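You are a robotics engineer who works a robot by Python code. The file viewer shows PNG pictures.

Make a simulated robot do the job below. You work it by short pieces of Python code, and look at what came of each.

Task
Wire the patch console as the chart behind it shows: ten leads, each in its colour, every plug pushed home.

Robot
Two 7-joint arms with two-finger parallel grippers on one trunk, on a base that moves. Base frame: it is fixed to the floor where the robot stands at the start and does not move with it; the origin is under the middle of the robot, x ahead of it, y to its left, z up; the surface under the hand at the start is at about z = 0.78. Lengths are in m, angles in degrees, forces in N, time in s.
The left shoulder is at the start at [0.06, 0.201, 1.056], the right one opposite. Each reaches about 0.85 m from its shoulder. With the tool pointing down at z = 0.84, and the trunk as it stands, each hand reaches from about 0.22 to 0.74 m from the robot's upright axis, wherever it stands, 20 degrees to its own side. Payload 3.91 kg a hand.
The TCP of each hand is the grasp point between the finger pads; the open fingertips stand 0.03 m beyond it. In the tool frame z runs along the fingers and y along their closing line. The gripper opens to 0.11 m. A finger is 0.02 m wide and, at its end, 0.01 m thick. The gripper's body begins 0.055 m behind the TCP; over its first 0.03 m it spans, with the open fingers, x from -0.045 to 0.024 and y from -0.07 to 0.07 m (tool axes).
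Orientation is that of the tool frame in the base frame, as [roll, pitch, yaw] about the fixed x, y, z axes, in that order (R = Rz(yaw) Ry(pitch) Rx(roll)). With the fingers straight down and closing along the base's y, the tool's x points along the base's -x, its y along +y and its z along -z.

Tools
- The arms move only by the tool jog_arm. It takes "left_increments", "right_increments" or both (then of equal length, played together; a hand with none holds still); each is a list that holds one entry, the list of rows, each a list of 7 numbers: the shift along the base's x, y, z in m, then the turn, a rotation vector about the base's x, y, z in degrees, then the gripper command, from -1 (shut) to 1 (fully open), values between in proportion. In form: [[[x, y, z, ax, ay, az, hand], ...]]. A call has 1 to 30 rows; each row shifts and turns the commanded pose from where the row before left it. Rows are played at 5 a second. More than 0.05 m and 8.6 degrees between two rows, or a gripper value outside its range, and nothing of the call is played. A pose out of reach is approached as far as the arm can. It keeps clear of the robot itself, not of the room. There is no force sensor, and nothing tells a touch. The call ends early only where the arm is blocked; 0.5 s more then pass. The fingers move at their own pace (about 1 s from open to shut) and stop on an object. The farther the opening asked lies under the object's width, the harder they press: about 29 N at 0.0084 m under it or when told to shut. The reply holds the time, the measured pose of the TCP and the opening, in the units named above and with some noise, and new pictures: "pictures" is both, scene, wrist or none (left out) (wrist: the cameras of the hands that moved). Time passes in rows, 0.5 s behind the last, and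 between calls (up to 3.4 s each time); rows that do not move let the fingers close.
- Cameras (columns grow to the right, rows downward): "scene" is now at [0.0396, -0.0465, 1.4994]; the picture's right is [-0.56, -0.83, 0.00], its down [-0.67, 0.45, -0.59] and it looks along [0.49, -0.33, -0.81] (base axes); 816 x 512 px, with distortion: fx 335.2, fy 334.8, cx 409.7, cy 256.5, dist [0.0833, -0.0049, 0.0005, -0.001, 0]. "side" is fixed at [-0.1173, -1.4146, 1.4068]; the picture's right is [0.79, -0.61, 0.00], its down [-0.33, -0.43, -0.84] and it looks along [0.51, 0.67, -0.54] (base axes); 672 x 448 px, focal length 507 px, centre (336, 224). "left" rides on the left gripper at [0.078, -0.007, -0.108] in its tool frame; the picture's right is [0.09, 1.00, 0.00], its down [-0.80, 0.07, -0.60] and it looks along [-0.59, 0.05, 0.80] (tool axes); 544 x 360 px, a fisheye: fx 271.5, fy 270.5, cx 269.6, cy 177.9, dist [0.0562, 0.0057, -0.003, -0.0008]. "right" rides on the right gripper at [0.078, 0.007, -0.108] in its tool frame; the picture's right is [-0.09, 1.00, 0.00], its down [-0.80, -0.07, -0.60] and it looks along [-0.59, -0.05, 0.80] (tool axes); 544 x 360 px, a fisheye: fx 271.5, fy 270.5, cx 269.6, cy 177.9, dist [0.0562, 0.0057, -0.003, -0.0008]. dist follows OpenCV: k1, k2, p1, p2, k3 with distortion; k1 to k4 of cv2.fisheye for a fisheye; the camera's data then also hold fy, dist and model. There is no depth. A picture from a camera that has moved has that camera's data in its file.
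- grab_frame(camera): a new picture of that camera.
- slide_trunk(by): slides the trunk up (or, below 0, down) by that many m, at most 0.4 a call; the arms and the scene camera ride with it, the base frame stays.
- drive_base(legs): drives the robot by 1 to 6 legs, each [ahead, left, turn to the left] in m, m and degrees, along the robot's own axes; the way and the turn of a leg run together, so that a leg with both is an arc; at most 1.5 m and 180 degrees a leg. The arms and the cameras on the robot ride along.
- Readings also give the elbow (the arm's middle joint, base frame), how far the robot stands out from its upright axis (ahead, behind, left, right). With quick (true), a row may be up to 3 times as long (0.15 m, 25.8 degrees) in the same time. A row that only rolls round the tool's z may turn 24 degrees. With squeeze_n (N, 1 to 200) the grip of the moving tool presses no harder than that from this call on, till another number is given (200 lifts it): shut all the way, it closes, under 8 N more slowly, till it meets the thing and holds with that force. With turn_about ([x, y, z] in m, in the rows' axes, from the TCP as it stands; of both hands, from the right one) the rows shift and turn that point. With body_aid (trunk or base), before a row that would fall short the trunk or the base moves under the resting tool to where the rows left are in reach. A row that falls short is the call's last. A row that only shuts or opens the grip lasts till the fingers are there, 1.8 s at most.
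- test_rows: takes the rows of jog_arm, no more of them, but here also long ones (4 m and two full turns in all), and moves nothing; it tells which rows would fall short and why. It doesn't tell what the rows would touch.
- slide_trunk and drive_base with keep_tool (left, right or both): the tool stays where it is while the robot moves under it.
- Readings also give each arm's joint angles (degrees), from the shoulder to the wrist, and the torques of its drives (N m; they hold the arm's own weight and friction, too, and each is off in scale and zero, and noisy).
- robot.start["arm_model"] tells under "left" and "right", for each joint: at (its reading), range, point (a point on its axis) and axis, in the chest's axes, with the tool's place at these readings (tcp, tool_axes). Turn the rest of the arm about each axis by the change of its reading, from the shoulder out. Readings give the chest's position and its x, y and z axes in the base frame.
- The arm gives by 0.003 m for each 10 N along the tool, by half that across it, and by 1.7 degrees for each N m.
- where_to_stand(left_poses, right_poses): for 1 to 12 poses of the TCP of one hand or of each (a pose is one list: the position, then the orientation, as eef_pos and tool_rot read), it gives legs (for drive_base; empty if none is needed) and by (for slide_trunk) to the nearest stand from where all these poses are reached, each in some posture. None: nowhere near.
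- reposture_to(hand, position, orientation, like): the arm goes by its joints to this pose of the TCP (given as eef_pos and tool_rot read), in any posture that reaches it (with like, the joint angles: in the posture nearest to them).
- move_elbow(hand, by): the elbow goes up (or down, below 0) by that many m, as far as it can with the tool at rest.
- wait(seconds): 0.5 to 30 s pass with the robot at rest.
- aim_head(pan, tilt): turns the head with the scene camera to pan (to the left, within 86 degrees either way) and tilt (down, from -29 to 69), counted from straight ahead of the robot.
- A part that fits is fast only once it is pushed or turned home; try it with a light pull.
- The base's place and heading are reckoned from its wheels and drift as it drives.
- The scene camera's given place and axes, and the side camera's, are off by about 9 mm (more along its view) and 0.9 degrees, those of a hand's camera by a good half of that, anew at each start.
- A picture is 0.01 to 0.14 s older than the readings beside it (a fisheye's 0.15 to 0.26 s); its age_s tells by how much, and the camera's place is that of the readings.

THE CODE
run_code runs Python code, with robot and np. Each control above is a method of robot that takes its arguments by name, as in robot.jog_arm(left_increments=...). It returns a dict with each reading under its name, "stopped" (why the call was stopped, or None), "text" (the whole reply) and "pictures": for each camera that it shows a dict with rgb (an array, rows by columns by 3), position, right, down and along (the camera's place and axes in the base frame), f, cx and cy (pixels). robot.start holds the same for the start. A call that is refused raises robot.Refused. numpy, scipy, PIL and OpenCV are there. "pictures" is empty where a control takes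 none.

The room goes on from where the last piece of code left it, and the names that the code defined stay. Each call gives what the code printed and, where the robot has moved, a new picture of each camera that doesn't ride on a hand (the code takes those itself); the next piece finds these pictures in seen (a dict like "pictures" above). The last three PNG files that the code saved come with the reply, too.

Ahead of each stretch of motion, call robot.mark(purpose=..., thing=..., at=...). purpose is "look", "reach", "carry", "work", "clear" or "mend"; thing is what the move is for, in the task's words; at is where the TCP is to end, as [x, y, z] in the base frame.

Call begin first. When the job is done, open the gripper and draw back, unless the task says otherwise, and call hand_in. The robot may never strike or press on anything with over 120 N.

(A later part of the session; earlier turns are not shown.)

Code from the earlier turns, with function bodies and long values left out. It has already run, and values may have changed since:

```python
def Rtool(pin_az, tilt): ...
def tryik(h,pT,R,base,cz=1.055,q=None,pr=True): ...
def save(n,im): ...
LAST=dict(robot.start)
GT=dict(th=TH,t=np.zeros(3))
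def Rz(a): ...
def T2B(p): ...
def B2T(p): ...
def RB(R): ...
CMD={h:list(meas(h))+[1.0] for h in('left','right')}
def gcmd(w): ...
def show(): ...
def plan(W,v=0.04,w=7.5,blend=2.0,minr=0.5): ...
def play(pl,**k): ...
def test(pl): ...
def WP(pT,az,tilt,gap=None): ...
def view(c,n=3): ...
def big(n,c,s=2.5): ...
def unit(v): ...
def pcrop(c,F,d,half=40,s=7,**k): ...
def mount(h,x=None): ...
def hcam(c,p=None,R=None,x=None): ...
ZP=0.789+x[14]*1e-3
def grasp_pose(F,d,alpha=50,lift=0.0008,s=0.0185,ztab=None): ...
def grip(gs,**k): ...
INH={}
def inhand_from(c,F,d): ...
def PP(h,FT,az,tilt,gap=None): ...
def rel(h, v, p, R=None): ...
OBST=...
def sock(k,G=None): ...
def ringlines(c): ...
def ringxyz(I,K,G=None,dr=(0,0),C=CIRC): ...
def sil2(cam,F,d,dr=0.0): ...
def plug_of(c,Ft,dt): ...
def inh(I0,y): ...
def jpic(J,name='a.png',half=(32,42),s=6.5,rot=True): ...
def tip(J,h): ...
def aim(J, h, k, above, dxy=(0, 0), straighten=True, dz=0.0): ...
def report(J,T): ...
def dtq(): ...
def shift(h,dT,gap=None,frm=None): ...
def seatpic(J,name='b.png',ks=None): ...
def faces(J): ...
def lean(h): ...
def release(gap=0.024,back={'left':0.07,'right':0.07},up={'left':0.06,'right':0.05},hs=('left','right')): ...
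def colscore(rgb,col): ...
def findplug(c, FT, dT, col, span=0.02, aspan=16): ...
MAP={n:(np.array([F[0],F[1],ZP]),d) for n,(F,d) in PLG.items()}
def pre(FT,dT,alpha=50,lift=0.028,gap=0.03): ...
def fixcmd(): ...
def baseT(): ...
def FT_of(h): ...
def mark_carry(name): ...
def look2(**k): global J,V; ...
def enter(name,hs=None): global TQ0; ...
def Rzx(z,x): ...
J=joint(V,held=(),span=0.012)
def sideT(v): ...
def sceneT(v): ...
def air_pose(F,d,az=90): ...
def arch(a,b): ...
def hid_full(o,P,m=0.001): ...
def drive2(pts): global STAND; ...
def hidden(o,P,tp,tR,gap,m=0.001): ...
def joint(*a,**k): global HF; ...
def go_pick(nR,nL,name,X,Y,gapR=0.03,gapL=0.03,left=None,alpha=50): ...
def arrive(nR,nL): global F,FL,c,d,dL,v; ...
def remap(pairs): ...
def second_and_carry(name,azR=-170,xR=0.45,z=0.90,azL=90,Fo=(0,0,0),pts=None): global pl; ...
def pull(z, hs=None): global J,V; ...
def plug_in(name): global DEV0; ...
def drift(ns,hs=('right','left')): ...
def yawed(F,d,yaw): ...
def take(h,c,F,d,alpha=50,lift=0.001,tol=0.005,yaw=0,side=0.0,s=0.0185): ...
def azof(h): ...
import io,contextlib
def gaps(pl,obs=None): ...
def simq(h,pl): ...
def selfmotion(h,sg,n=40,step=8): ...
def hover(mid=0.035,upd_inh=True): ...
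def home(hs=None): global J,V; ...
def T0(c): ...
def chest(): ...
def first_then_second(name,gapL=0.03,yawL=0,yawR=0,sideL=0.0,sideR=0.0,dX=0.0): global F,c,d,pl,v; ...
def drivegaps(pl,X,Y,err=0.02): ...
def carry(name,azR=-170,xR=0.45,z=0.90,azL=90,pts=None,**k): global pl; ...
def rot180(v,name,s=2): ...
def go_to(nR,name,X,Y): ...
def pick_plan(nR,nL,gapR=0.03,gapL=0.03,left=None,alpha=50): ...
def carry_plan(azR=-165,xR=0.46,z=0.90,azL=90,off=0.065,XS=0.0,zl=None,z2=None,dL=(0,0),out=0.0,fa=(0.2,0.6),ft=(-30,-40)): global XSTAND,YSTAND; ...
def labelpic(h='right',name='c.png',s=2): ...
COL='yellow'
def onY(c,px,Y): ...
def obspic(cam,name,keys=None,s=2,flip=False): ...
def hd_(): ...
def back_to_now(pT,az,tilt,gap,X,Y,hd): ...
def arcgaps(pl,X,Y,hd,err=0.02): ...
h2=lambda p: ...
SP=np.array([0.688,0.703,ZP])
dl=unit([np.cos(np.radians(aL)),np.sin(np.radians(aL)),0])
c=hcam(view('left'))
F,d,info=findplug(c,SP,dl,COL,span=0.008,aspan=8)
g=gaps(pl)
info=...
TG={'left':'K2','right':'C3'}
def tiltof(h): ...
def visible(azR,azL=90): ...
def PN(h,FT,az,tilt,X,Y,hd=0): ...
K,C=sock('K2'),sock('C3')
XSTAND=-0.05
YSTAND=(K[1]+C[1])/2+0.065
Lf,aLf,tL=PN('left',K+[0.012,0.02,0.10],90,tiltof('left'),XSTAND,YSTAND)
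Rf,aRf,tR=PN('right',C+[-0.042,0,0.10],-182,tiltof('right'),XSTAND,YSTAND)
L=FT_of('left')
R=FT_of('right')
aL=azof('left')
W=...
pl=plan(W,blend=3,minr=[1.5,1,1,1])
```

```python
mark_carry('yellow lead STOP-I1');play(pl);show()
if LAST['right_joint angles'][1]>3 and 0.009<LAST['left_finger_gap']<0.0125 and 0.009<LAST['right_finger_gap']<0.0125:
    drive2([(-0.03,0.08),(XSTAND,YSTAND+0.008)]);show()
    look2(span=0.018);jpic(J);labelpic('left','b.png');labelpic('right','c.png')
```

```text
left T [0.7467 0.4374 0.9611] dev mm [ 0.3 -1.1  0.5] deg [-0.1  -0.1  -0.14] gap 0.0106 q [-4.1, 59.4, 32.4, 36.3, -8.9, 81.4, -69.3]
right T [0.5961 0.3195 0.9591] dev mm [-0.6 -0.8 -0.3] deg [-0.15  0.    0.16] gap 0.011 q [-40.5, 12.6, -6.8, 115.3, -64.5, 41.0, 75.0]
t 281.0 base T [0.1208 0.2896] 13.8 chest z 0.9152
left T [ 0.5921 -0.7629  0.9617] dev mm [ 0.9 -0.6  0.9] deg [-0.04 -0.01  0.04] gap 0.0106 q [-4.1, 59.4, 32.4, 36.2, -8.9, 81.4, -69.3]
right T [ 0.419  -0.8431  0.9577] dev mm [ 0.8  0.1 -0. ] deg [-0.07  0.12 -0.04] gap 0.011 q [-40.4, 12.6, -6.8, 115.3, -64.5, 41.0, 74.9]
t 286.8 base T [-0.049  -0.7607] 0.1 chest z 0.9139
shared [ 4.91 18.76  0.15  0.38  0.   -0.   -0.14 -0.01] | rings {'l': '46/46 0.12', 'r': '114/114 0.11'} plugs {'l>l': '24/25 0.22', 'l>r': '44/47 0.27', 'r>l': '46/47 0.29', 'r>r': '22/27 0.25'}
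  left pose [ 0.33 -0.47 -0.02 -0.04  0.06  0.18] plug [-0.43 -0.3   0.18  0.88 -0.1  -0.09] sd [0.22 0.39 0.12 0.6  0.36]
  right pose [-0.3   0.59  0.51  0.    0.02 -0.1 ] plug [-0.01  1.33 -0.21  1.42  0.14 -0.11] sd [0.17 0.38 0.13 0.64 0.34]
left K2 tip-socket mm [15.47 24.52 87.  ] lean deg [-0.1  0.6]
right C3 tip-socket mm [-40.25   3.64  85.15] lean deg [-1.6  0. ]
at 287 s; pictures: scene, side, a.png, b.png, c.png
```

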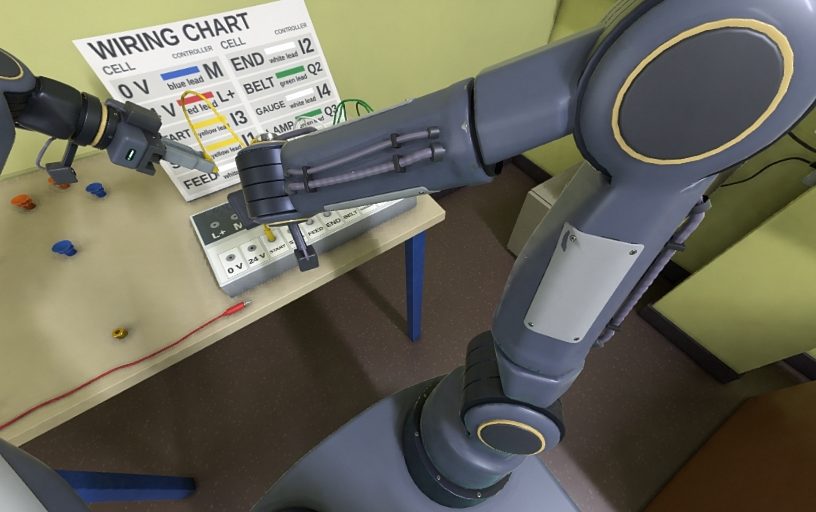

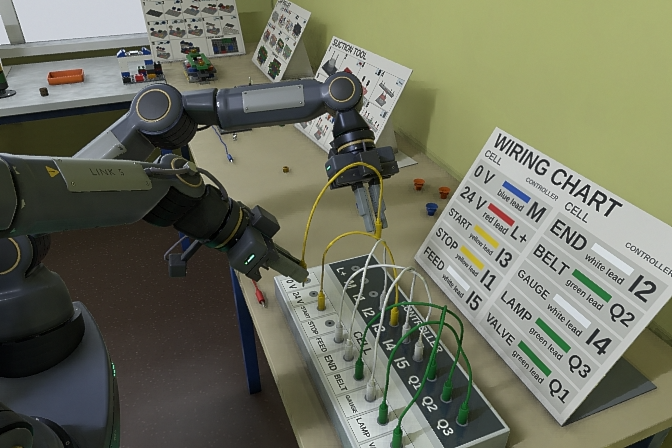

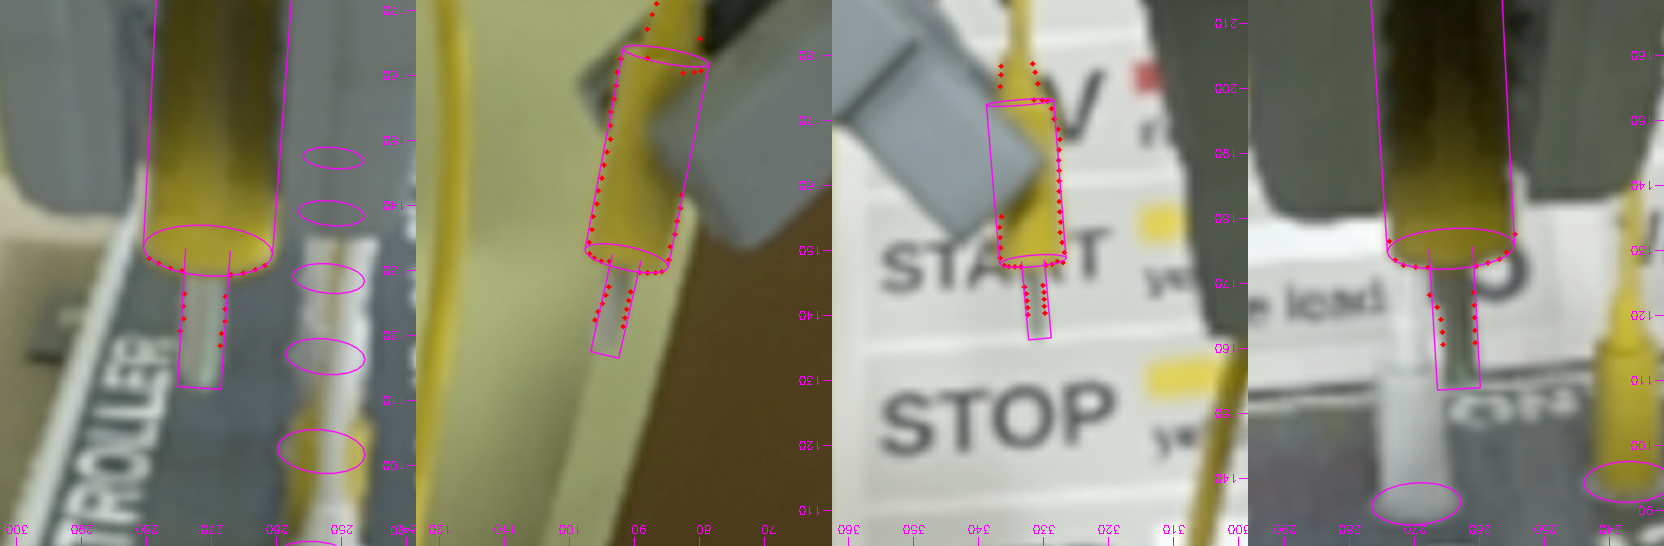

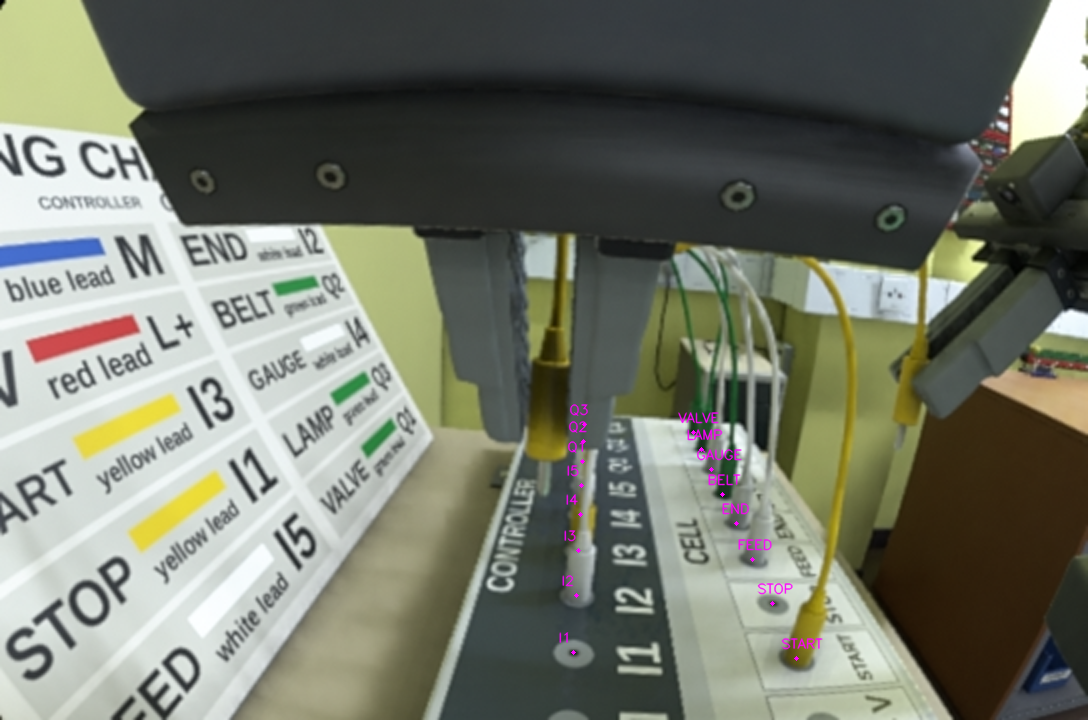

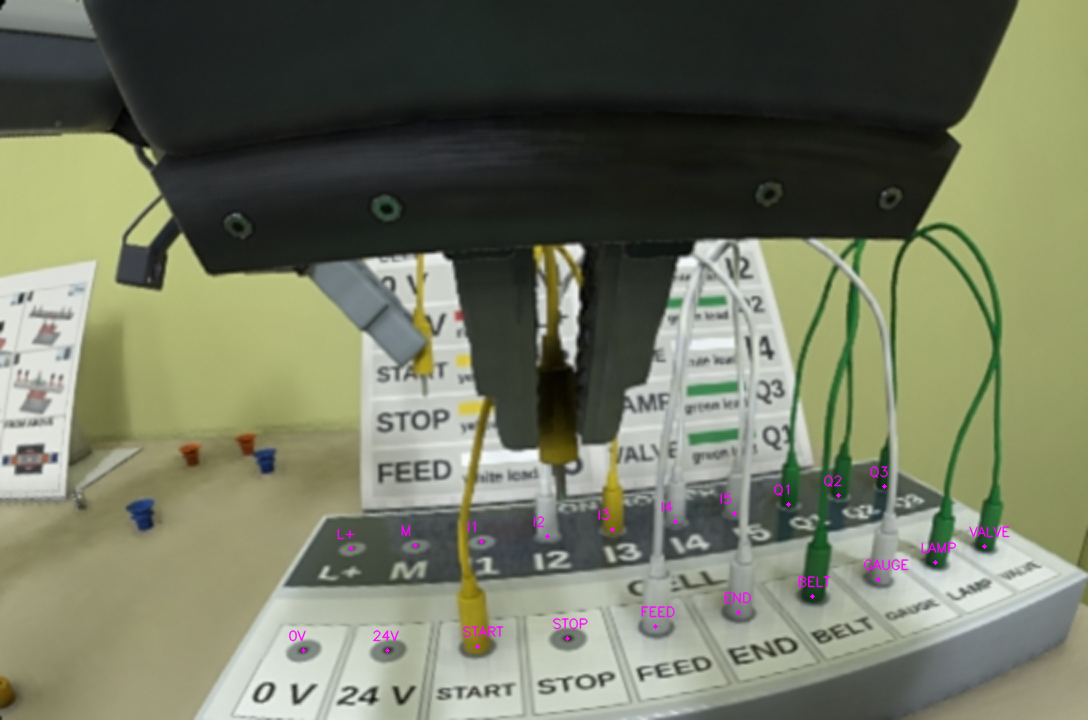

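```python
hover();labelpic('left','b.png');labelpic('right','c.png')
```

```text
{'hands': (0.0554, 8), 'r:a6': (0.0218, 8), 'r:a4': (0.0226, 8), 'l:a6': (0.036, 8), 'l:a7': (0.0359, 5), 'l:console': (0.021, 8), 'r:console': (0.0203, 8), 'r:a7': (0.034, 8)}
left T [ 0.5811 -0.7681  0.877 ] dev mm [ 0.7 -0.8  0.5] deg [0.01 0.02 0.01] gap 0.0106 q [0.2, 60.2, 32.2, 52.9, -8.6, 65.3, -71.3]
right T [ 0.4631 -0.8269  0.8765] dev mm [0.9 1.3 1.5] deg [ 0.01  0.27 -0.07] gap 0.011 q [-37.5, 25.6, -13.6, 117.2, -87.9, 28.3, 98.6]
t 289.2 base T [-0.0442 -0.7433] 0.25 chest z 0.9139
shared [-0.47  0.16  0.17  0.79  0.   -0.   -0.12  0.04] | rings {'l': '101/101 0.10', 'r': '109/109 0.22'} plugs {'l>l': '15/16 0.25', 'l>r': '37/46 0.38', 'r>l': '18/28 0.46', 'r>r': '26/29 0.34'}
  left pose [-0.24 -0.01  0.31 -0.24 -0.03  0.13] plug [-0.16 -0.08  0.15 -0.11 -0.05 -0.12] sd [0.14 0.27 0.18 0.66 0.41]
  right pose [ 0.23  0.01  0.72  0.09 -0.06 -0.13] plug [ 0.01  0.11 -0.01 -0.72 -0.04 -0.06] sd [0.14 0.28 0.11 0.5  0.32]
left K2 tip-socket mm [-0.8   0.52  4.4 ] lean deg [ 0.  -0.3]
right C3 tip-socket mm [-0.21  0.04  5.15] lean deg [0.5 0. ]
at 289 s; pictures: scene, side, a.png, b.png, c.png
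```

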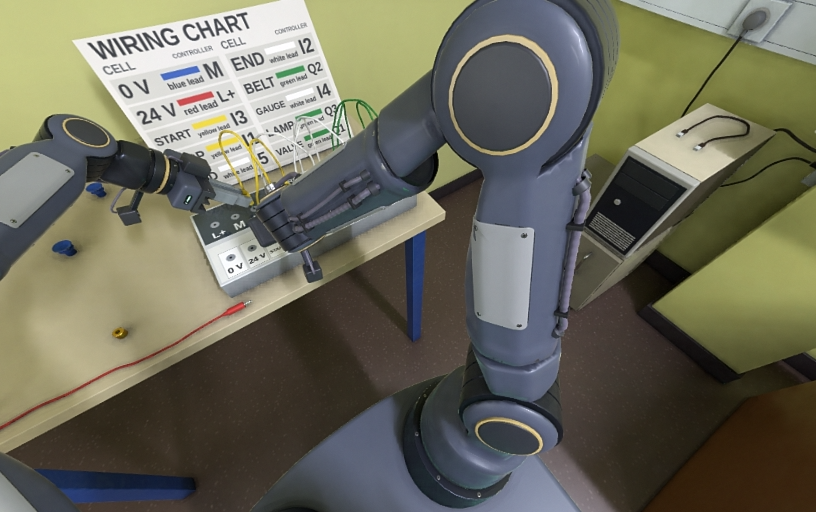

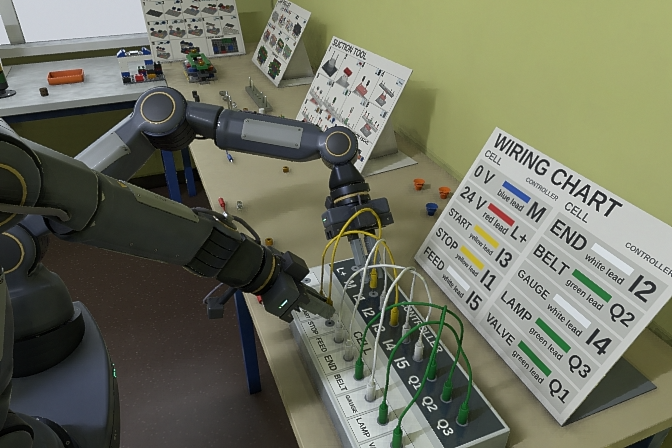

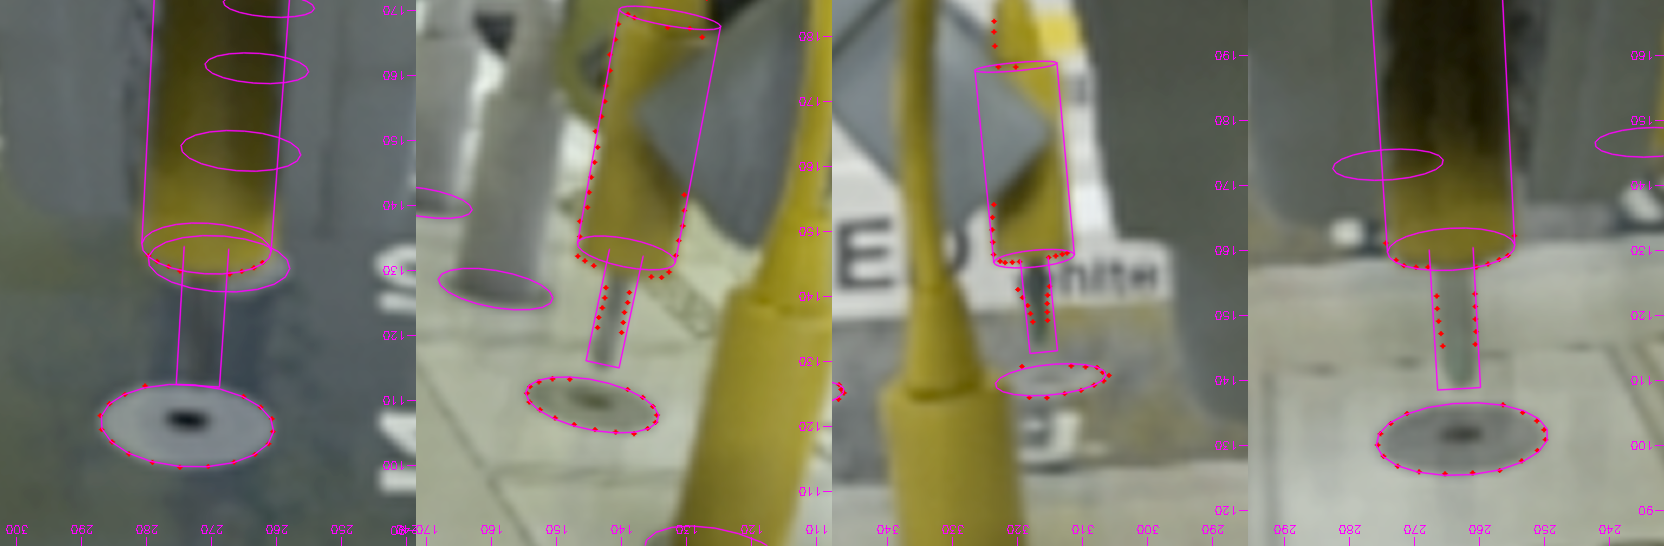

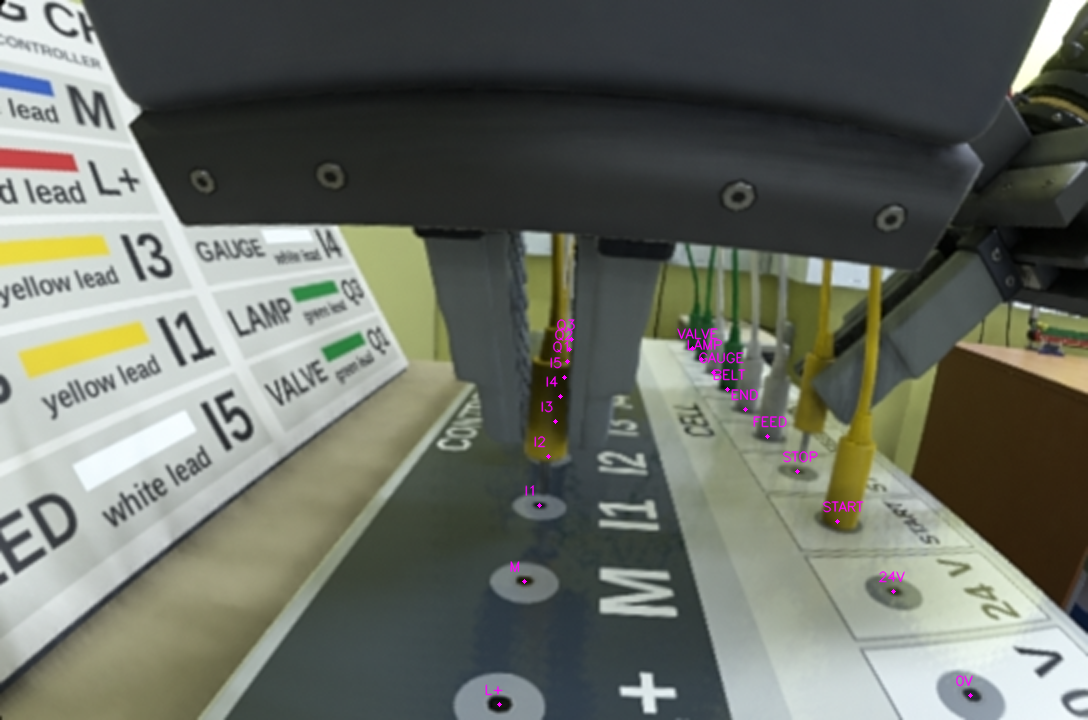

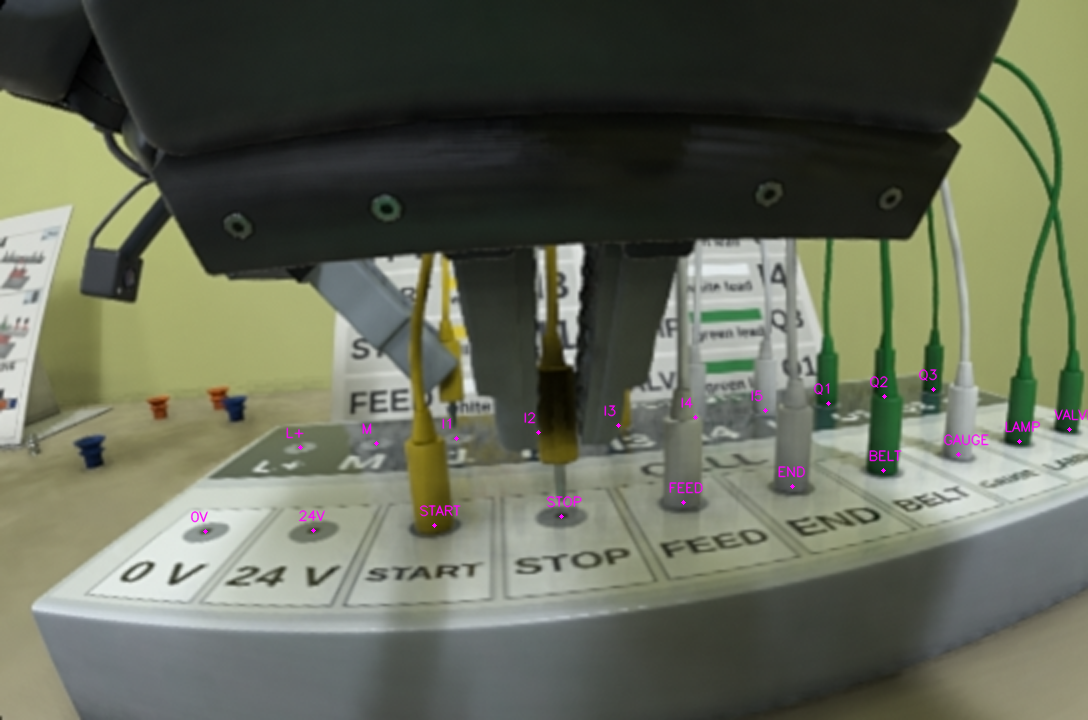

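```python
look2(span=0.002)
if all(np.linalg.norm((tip(J,h)-sock(TG[h]))[:2])<0.002 for h in TG): plug_in('yellow lead STOP-I1')
```

```text
shared [ 0.01  0.01  0.    0.79  0.   -0.   -0.12  0.04] | rings {'l': '101/101 0.11', 'r': '108/108 0.22'} plugs {'l>l': '16/17 0.26', 'l>r': '36/45 0.37', 'r>l': '19/28 0.47', 'r>r': '26/29 0.35'}
  left pose [-0.24 -0.03  0.3  -0.24 -0.03  0.13] plug [-0.15 -0.04  0.11 -0.07 -0.16 -0.15] sd [0.14 0.26 0.18 0.65 0.41]
  right pose [ 0.24  0.03  0.73  0.08 -0.04 -0.14] plug [-0.    0.07 -0.02 -0.74 -0.05 -0.04] sd [0.14 0.28 0.11 0.51 0.32]
left K2 tip-socket mm [-0.87  0.57  4.39] lean deg [-0.1 -0.3]
right C3 tip-socket mm [-0.18  0.04  5.17] lean deg [0.5 0. ]
left dtq [-0.05  1.51 -0.96 -0.67 -0.39 -0.25  0.01]
right dtq [ 0.37  0.53 -0.07  0.58  0.22 -0.09 -0.04]
left K2 tip-socket mm [-0.2  -0.14 -4.7 ] lean deg [-0.1 -0.5]
right C3 tip-socket mm [ 0.02  0.34 -5.7 ] lean deg [ 0.1 -0.2]
entered True
left dtq [ 1.68  7.49 -3.76  2.3  -1.37  0.23 -0.01]
right dtq [ 1.27  8.13 -0.4   5.95  1.25 -0.93 -0.03]
left K2 face-socket mm [0.02 0.03 0.24]
right C3 face-socket mm [ 0.6   0.27 -0.2 ]
left dtq [-1.8  -1.69  0.63 -0.61  0.27 -0.46  0.1 ]
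right dtq [-0.18 -0.65  0.27  0.34  0.18  0.16 -0.08]
left K2 face-socket mm [ 0.09 -0.03  0.17]
right C3 face-socket mm [ 0.66  0.16 -0.17]
at 294 s; pictures: scene, side, a.png, c.png, b.png
```

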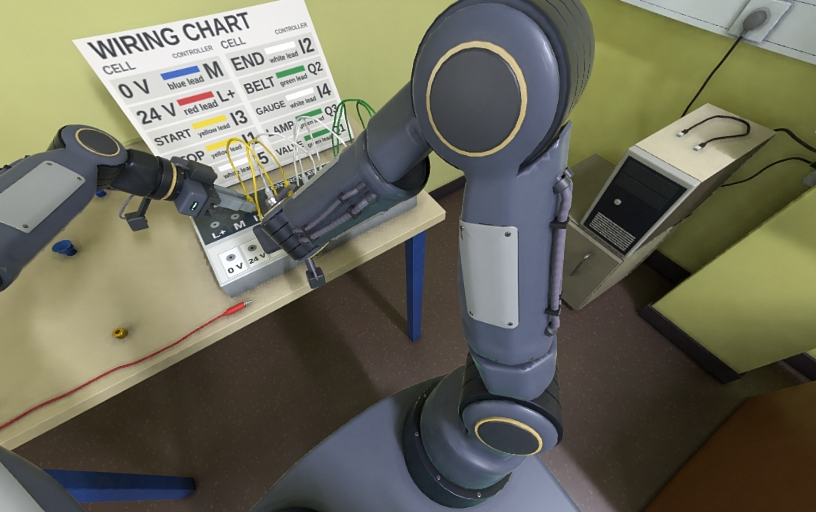

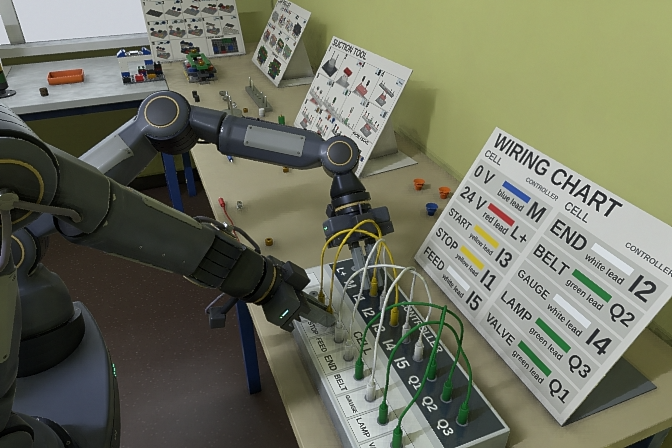

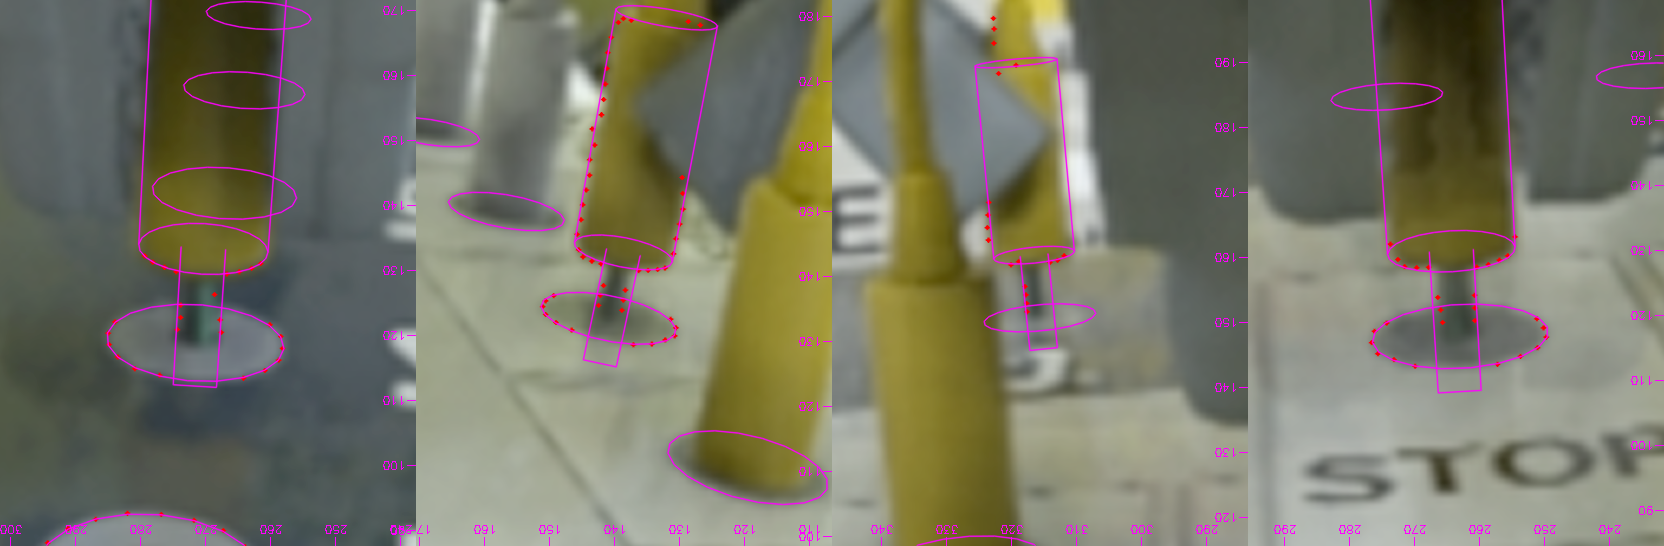

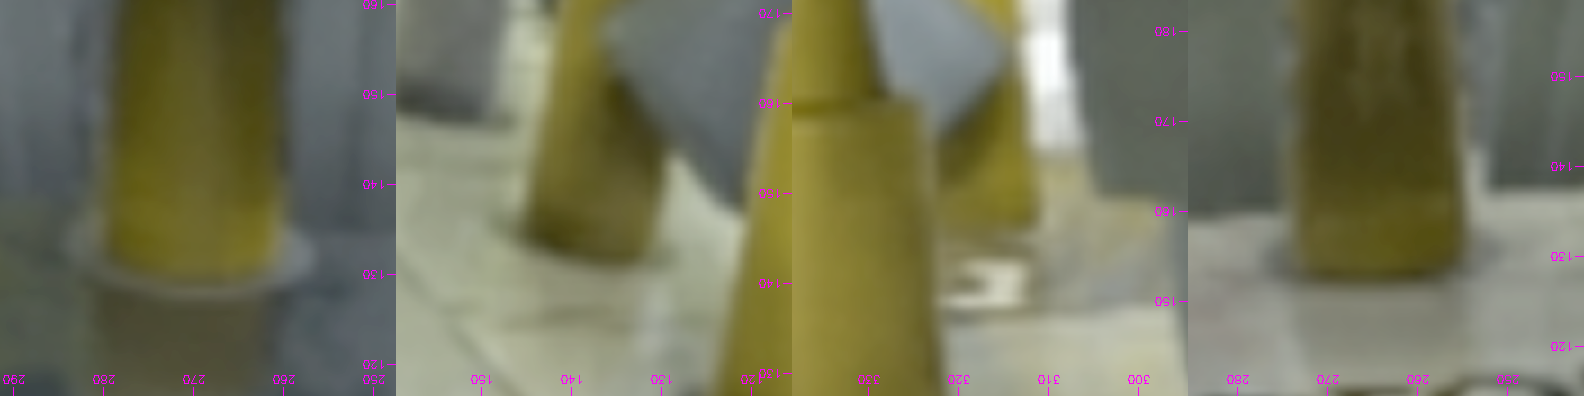

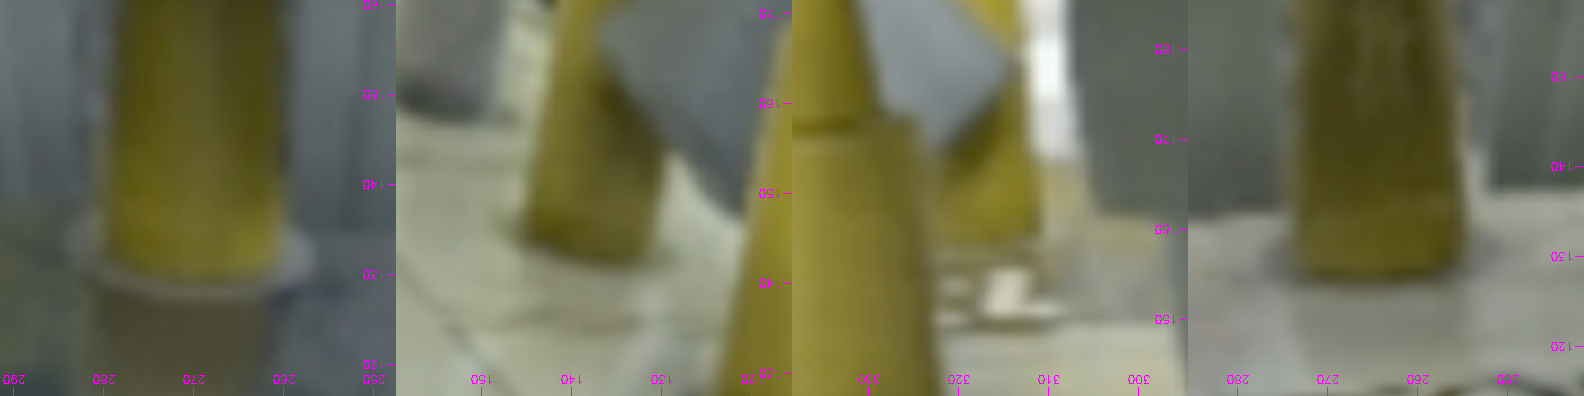

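```python
release(gap=0.022,up={'left':0.08,'right':0.06},back={'left':0.07,'right':0.07});OBST['a8']=arch('K2','C3');show()
V={c:view(c) for c in('left','right')};rot180(V['right'],'a.png')
COL='blue'
s_=io.StringIO()
drivegaps((None,{}),-0.04,0.0,err=0.03)
go_to('bR','blue lead 0V-M',-0.04,-0.005)
prs=drift([('bR','blue'),('bL','blue'),('redL','red')])
V={c:view(c) for c in('left','right')};rot180(V['left'],'b.png');rot180(V['right'],'c.png')
```

```text
left T [ 0.58   -0.6971  0.941 ] dev mm [-0.4  0.5  0.1] deg [-0.29 -0.14 -0.16] gap 0.0217 q [4.3, 54.0, 33.5, 48.7, -6.8, 76.4, -73.6]
right T [ 0.3932 -0.8253  0.9186] dev mm [0.6 1.4 0.7] deg [0.01 0.07 0.03] gap 0.0218 q [-43.9, 12.7, -9.0, 125.4, -77.5, 38.0, 92.1]
t 296.4 base T [-0.0443 -0.7455] 0.48 chest z 0.9144
way {'hands': (0.1416, 0)}
landing {'hands': (0.1416, 0)}
left T [0.5896 0.0624 0.9407] dev mm [ 0.9 -0.1  0.1] deg [-0.01  0.    0.  ] gap 0.0217 q [4.3, 53.9, 33.5, 48.7, -6.8, 76.3, -73.6]
right T [ 0.3996 -0.0641  0.9183] dev mm [ 0.7 -0.2 -0.9] deg [0.02 0.04 0.11] gap 0.0218 q [-43.9, 12.7, -9.1, 125.4, -77.5, 38.0, 92.2]
t 300.5 base T [-0.038   0.0216] 0.18 chest z 0.915
right bR F [ 0.477  -0.0654  0.7859] d [ 0.0113 -0.9999 -0.0008] r,L 5.78 27.71 [(39, 0.09)]
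  score 0.63 off map mm [ 4.8 11.6]
left bR F [ 0.4749 -0.0645  0.7859] d [-0.0002 -1.     -0.0005] r,L 5.76 26.71 [(39, 0.18)]
  score 0.71 off map mm [ 2.7 12.4]
left redL F [ 0.4068 -0.2764  0.7859] d [0.0075 1.     0.0012] r,L 4.92 25.69 [(39, 0.17)]
  score 0.50 off map mm [2.9 9.3]
at 301 s; pictures: scene, side, a.png, b.png, c.png
```

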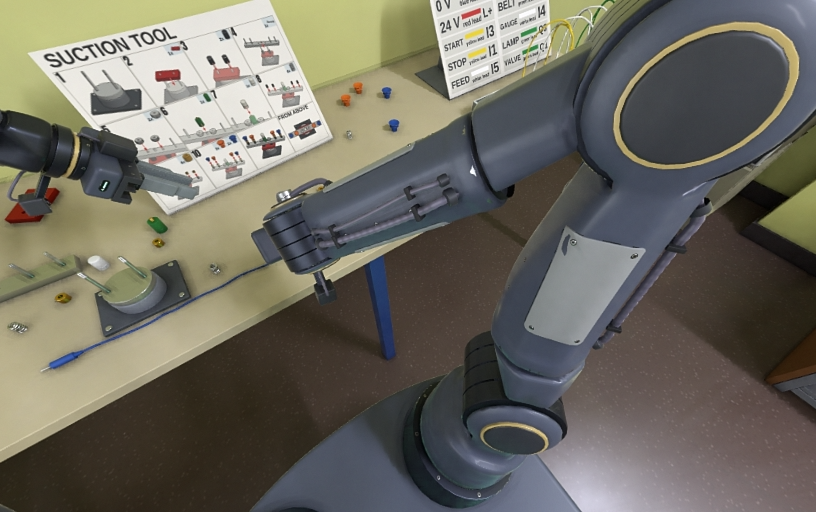

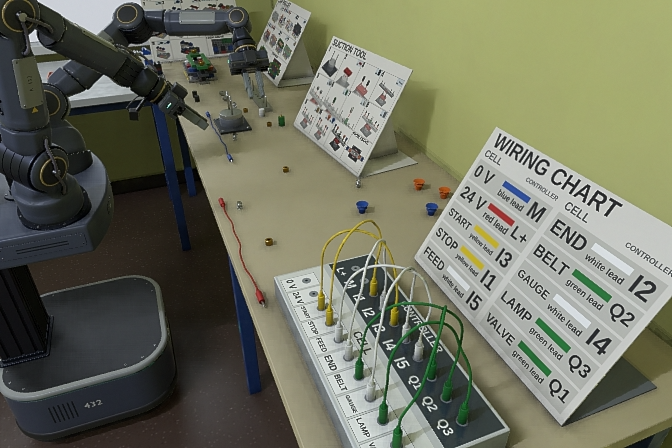

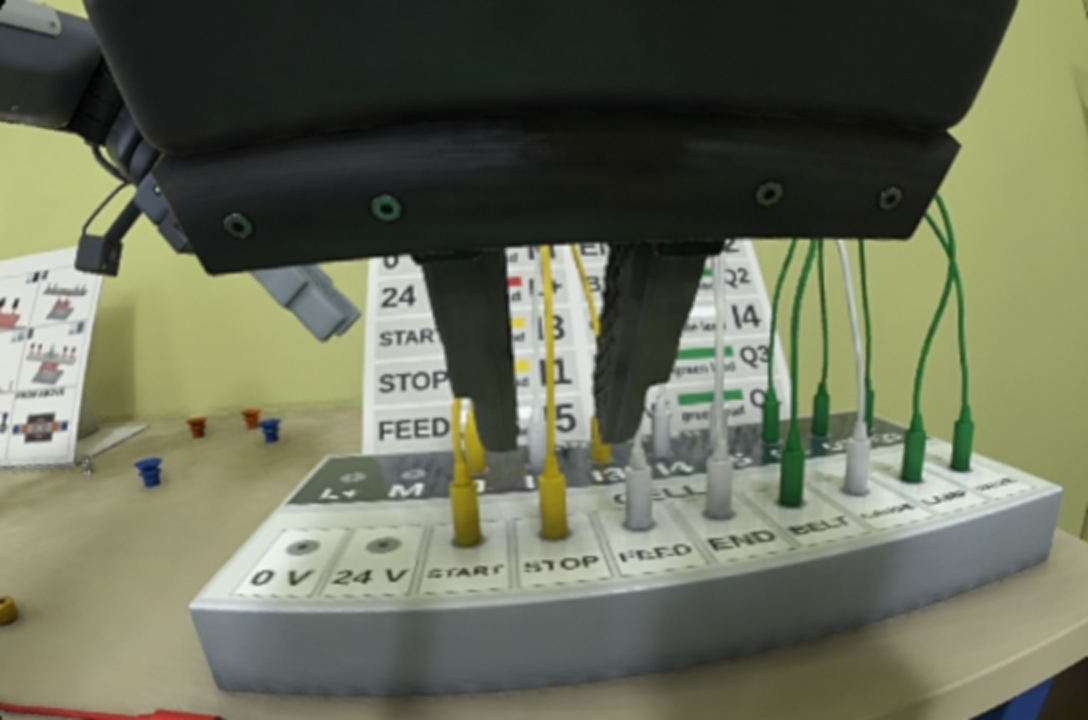

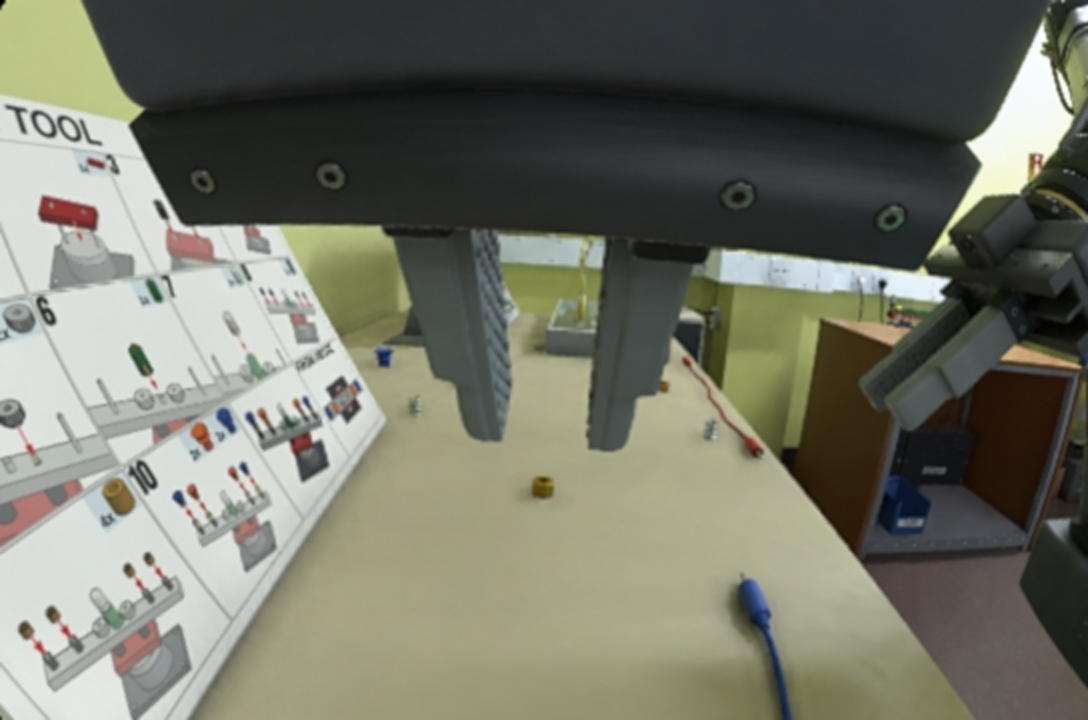

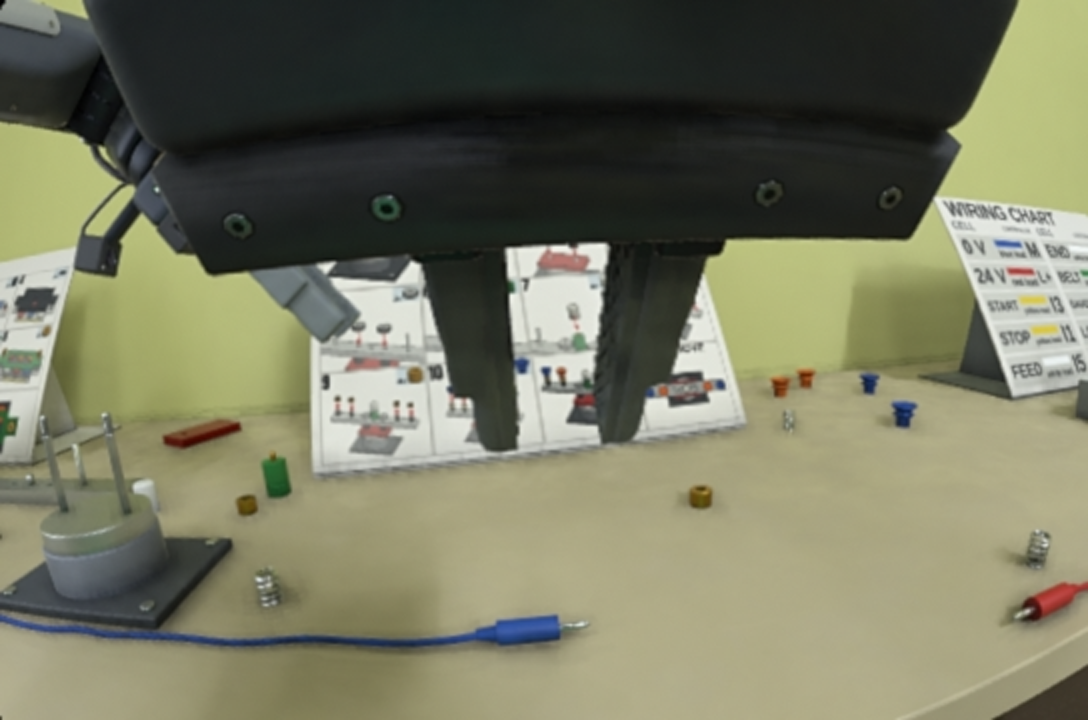

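```python
remap(prs);show();xb,yb,_=baseT()
for yaw in(0,6,12,18):
    Fg,dg=yawed(*MAP['bR'],yaw);p,R,g=pre(Fg,dg,50,0.001,0.03);print(yaw,end=' ');gaps((None,{'right':[(p,R,g)],'left':[WP([0.44,0.33,0.94],90,0,0.03)]}))
    tryik('right',B2T(p),Rz(GT['th']).T@R,(xb,yb,0),0.915,q=np.radians([-27,49,0,90,-56,88,-36]))
for X,Y in((0.46,0.14),(0.46,0.125),(0.455,0.11),(0.45,0.10)):
    print(X,Y,end=' ');gaps((None,{'left':[pre([X,Y,ZP],[0,1,0],50,0.001,0.03)],'right':[PP('right',[0.452,Y-0.375,0.818],-90,0)]}))
```

```text
left T [0.5861 0.0513 0.9407] dev mm [ 0.9 -0.1  0.1] deg [-0.01  0.    0.  ] gap 0.0217 q [4.3, 53.9, 33.5, 48.7, -6.8, 76.3, -73.6]
right T [ 0.3962 -0.0752  0.9183] dev mm [ 0.7 -0.2 -0.9] deg [0.02 0.04 0.11] gap 0.0218 q [-43.9, 12.7, -9.1, 125.4, -77.5, 38.0, 92.2]
t 300.5 base T [-0.0415  0.0105] 0.18 chest z 0.915
0 {'hands': (0.1175, 0), 'r:spring2': (0.0263, 0), 'r:fixture': (0.0241, 0)}
right [-32.  68.   1.  65. -54.  98. -38.] err 0.0000 elbow [ 0.28 -0.08  1.09] wrist [0.47 0.11 0.94]
6 {'hands': (0.1187, 0), 'r:spring2': (0.0228, 0), 'r:fixture': (0.0364, 0)}
right [-33.  66.   2.  70. -57.  95. -40.] err 0.0000 elbow [ 0.28 -0.08  1.1 ] wrist [0.45 0.11 0.94]
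12 {'hands': (0.122, 0), 'r:spring2': (0.0186, 0)}
right [-33.  63.   2.  75. -60.  91. -41.] err 0.0000 elbow [ 0.27 -0.09  1.11] wrist [0.44 0.11 0.94]
18 {'hands': (0.1268, 0), 'r:spring2': (0.0174, 0)}
right [-34.  61.   3.  80. -63.  87. -42.] err 0.0000 elbow [ 0.26 -0.09  1.12] wrist [0.42 0.11 0.94]
0.46 0.14 Traceback (most recent call last):
  File "code122", line 7, in <module>
    print(X,Y,end=' ');gaps((None,{'left':[pre([X,Y,ZP],[0,1,0],50,0.001,0.03)],'right':[PP('right',[0.452,Y-0.375,0.818],-90,0)]}))
                       ~~~~^^^^^^^^^^^^^^^^^^^^^^^^^^^^^^^^^^^^^^^^^^^^^^^^^^^^^^^^^^^^^^^^^^^^^^^^^^^^^^^^^^^^^^^^^^^^^^^^^^^^^^^^^
  File "code66", line 17, in gaps
    with contextlib.redirect_stdout(s): _gaps(pl,obs)
                                        ~~~~~^^^^^^^^
  File "code21", line 27, in gaps
    p,R,g=poses[h][j] if h in poses else CMD[h];C[h]=B2T(handpts(gapof(g))@R.T+p)
                                                                 ~~~~~^^^
  File "code21", line 13, in gapof
    def gapof(g): return max((g+1)/2*0.11,0.011)
                              ~^~
TypeError: unsupported operand type(s) for +: 'NoneType' and 'int'
at 301 s; pictures: none, as the robot has not moved
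```

```python
for X,Y in((0.46,0.14),(0.46,0.125),(0.455,0.11)):
    print(X,Y,end=' ');gaps((None,{'left':[pre([X,Y,ZP],[0,1,0],50,0.001,0.03)],'right':[PP('right',[0.452,Y-0.375,0.818],-90,0,0.011)]}))
YR=6;Fg,dg=yawed(*MAP['bR'],YR);r0=B2T(CMD['right'][0]);l0=B2T(CMD['left'][0])
W={'right':[WP([0.44,-0.045,0.92],-122,0,0.03),WP([0.468,-0.048,0.875],-84,38),pre(Fg,dg,50,gap=0.03)],
   'left':[WP([0.53,0.22,0.96],90,-22,0.03),WP([0.46,0.275,0.955],90,-8),None]}
pl=plan(W,blend=3);test(pl);gaps(pl);print(simq('right',pl)[::3]);print(simq('left',pl)[::3])
```

```text
0.46 0.14 {'hands': (0.071, 0), 'l:spring2': (0.0212, 0), 'l:fixture': (0.0015, 0)}
0.46 0.125 {'hands': (0.071, 0), 'l:spring2': (0.0182, 0), 'l:fixture': (0.0103, 0)}
0.455 0.11 {'hands': (0.071, 0), 'l:spring2': (0.0232, 0), 'l:fixture': (0.0232, 0)}
22 rows: every row is in reach
{'hands': (0.0715, 21), 'l:fixture': (0.0343, 7)}
[[-43.  13.  -9. 125. -76.  37.  89.]
 [-35.  14.  -5. 117. -52.  36.  50.]
 [-26.  19.   2. 105. -31.  48.  12.]
 [-21.  28.   7.  90. -24.  66. -12.]
 [-23.  38.   8.  79. -28.  81. -26.]
 [-28.  46.   6.  74. -39.  89. -36.]
 [-32.  55.   3.  72. -50.  94. -44.]
 [-35.  63.  -0.  70. -55.  96. -42.]]
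[[  4.  54.  33.  48.  -7.  77. -74.]
 [  7.  50.  32.  52.  -9.  79. -75.]
 [ 10.  45.  30.  55. -11.  82. -76.]
 [ 12.  41.  29.  57. -14.  85. -79.]
 [ 15.  36.  27.  62. -16.  86. -81.]
 [ 16.  30.  26.  70. -19.  84. -81.]
 [ 17.  25.  25.  76. -22.  83. -81.]
 [ 17.  25.  25.  76. -22.  83. -81.]]
at 301 s; pictures: scene, side
```

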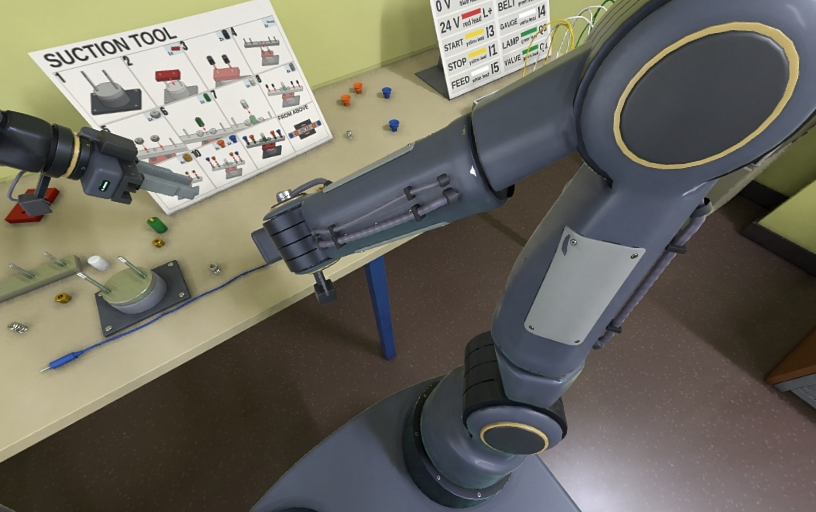

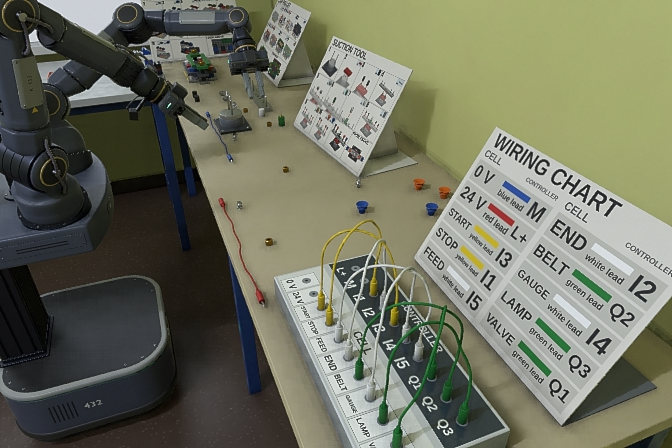

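```python
play(pl);show()
v=view('right');c=hcam(v);F,d,info=findplug(c,*MAP['bR'],COL);save('a.png',pcrop(c,F,d,(50,55),6));big('b.png',v,2);big('c.png',view('left'),2)
```

```text
left T [0.4603 0.2769 0.9554] dev mm [0.3 1.9 0.4] deg [-0.1  -0.1  -0.21] gap 0.0298 q [16.8, 24.1, 24.2, 76.7, -21.8, 82.7, -81.5]
right T [ 0.4717 -0.0407  0.8331] dev mm [1.  2.8 0.2] deg [ 0.33 -0.29  0.06] gap 0.0296 q [-34.8, 62.5, 0.4, 70.2, -55.1, 96.5, -41.4]
t 305.4 base T [-0.0414  0.0103] 0.18 chest z 0.9152
F [ 0.4713 -0.0726  0.7859] d [-0.0019 -1.     -0.0002] r,L 5.65 27.43 [(39, 0.21)]
  score 0.95 off map mm [-0.9  4.3]
at 305 s; pictures: scene, side, a.png, b.png, c.png
```

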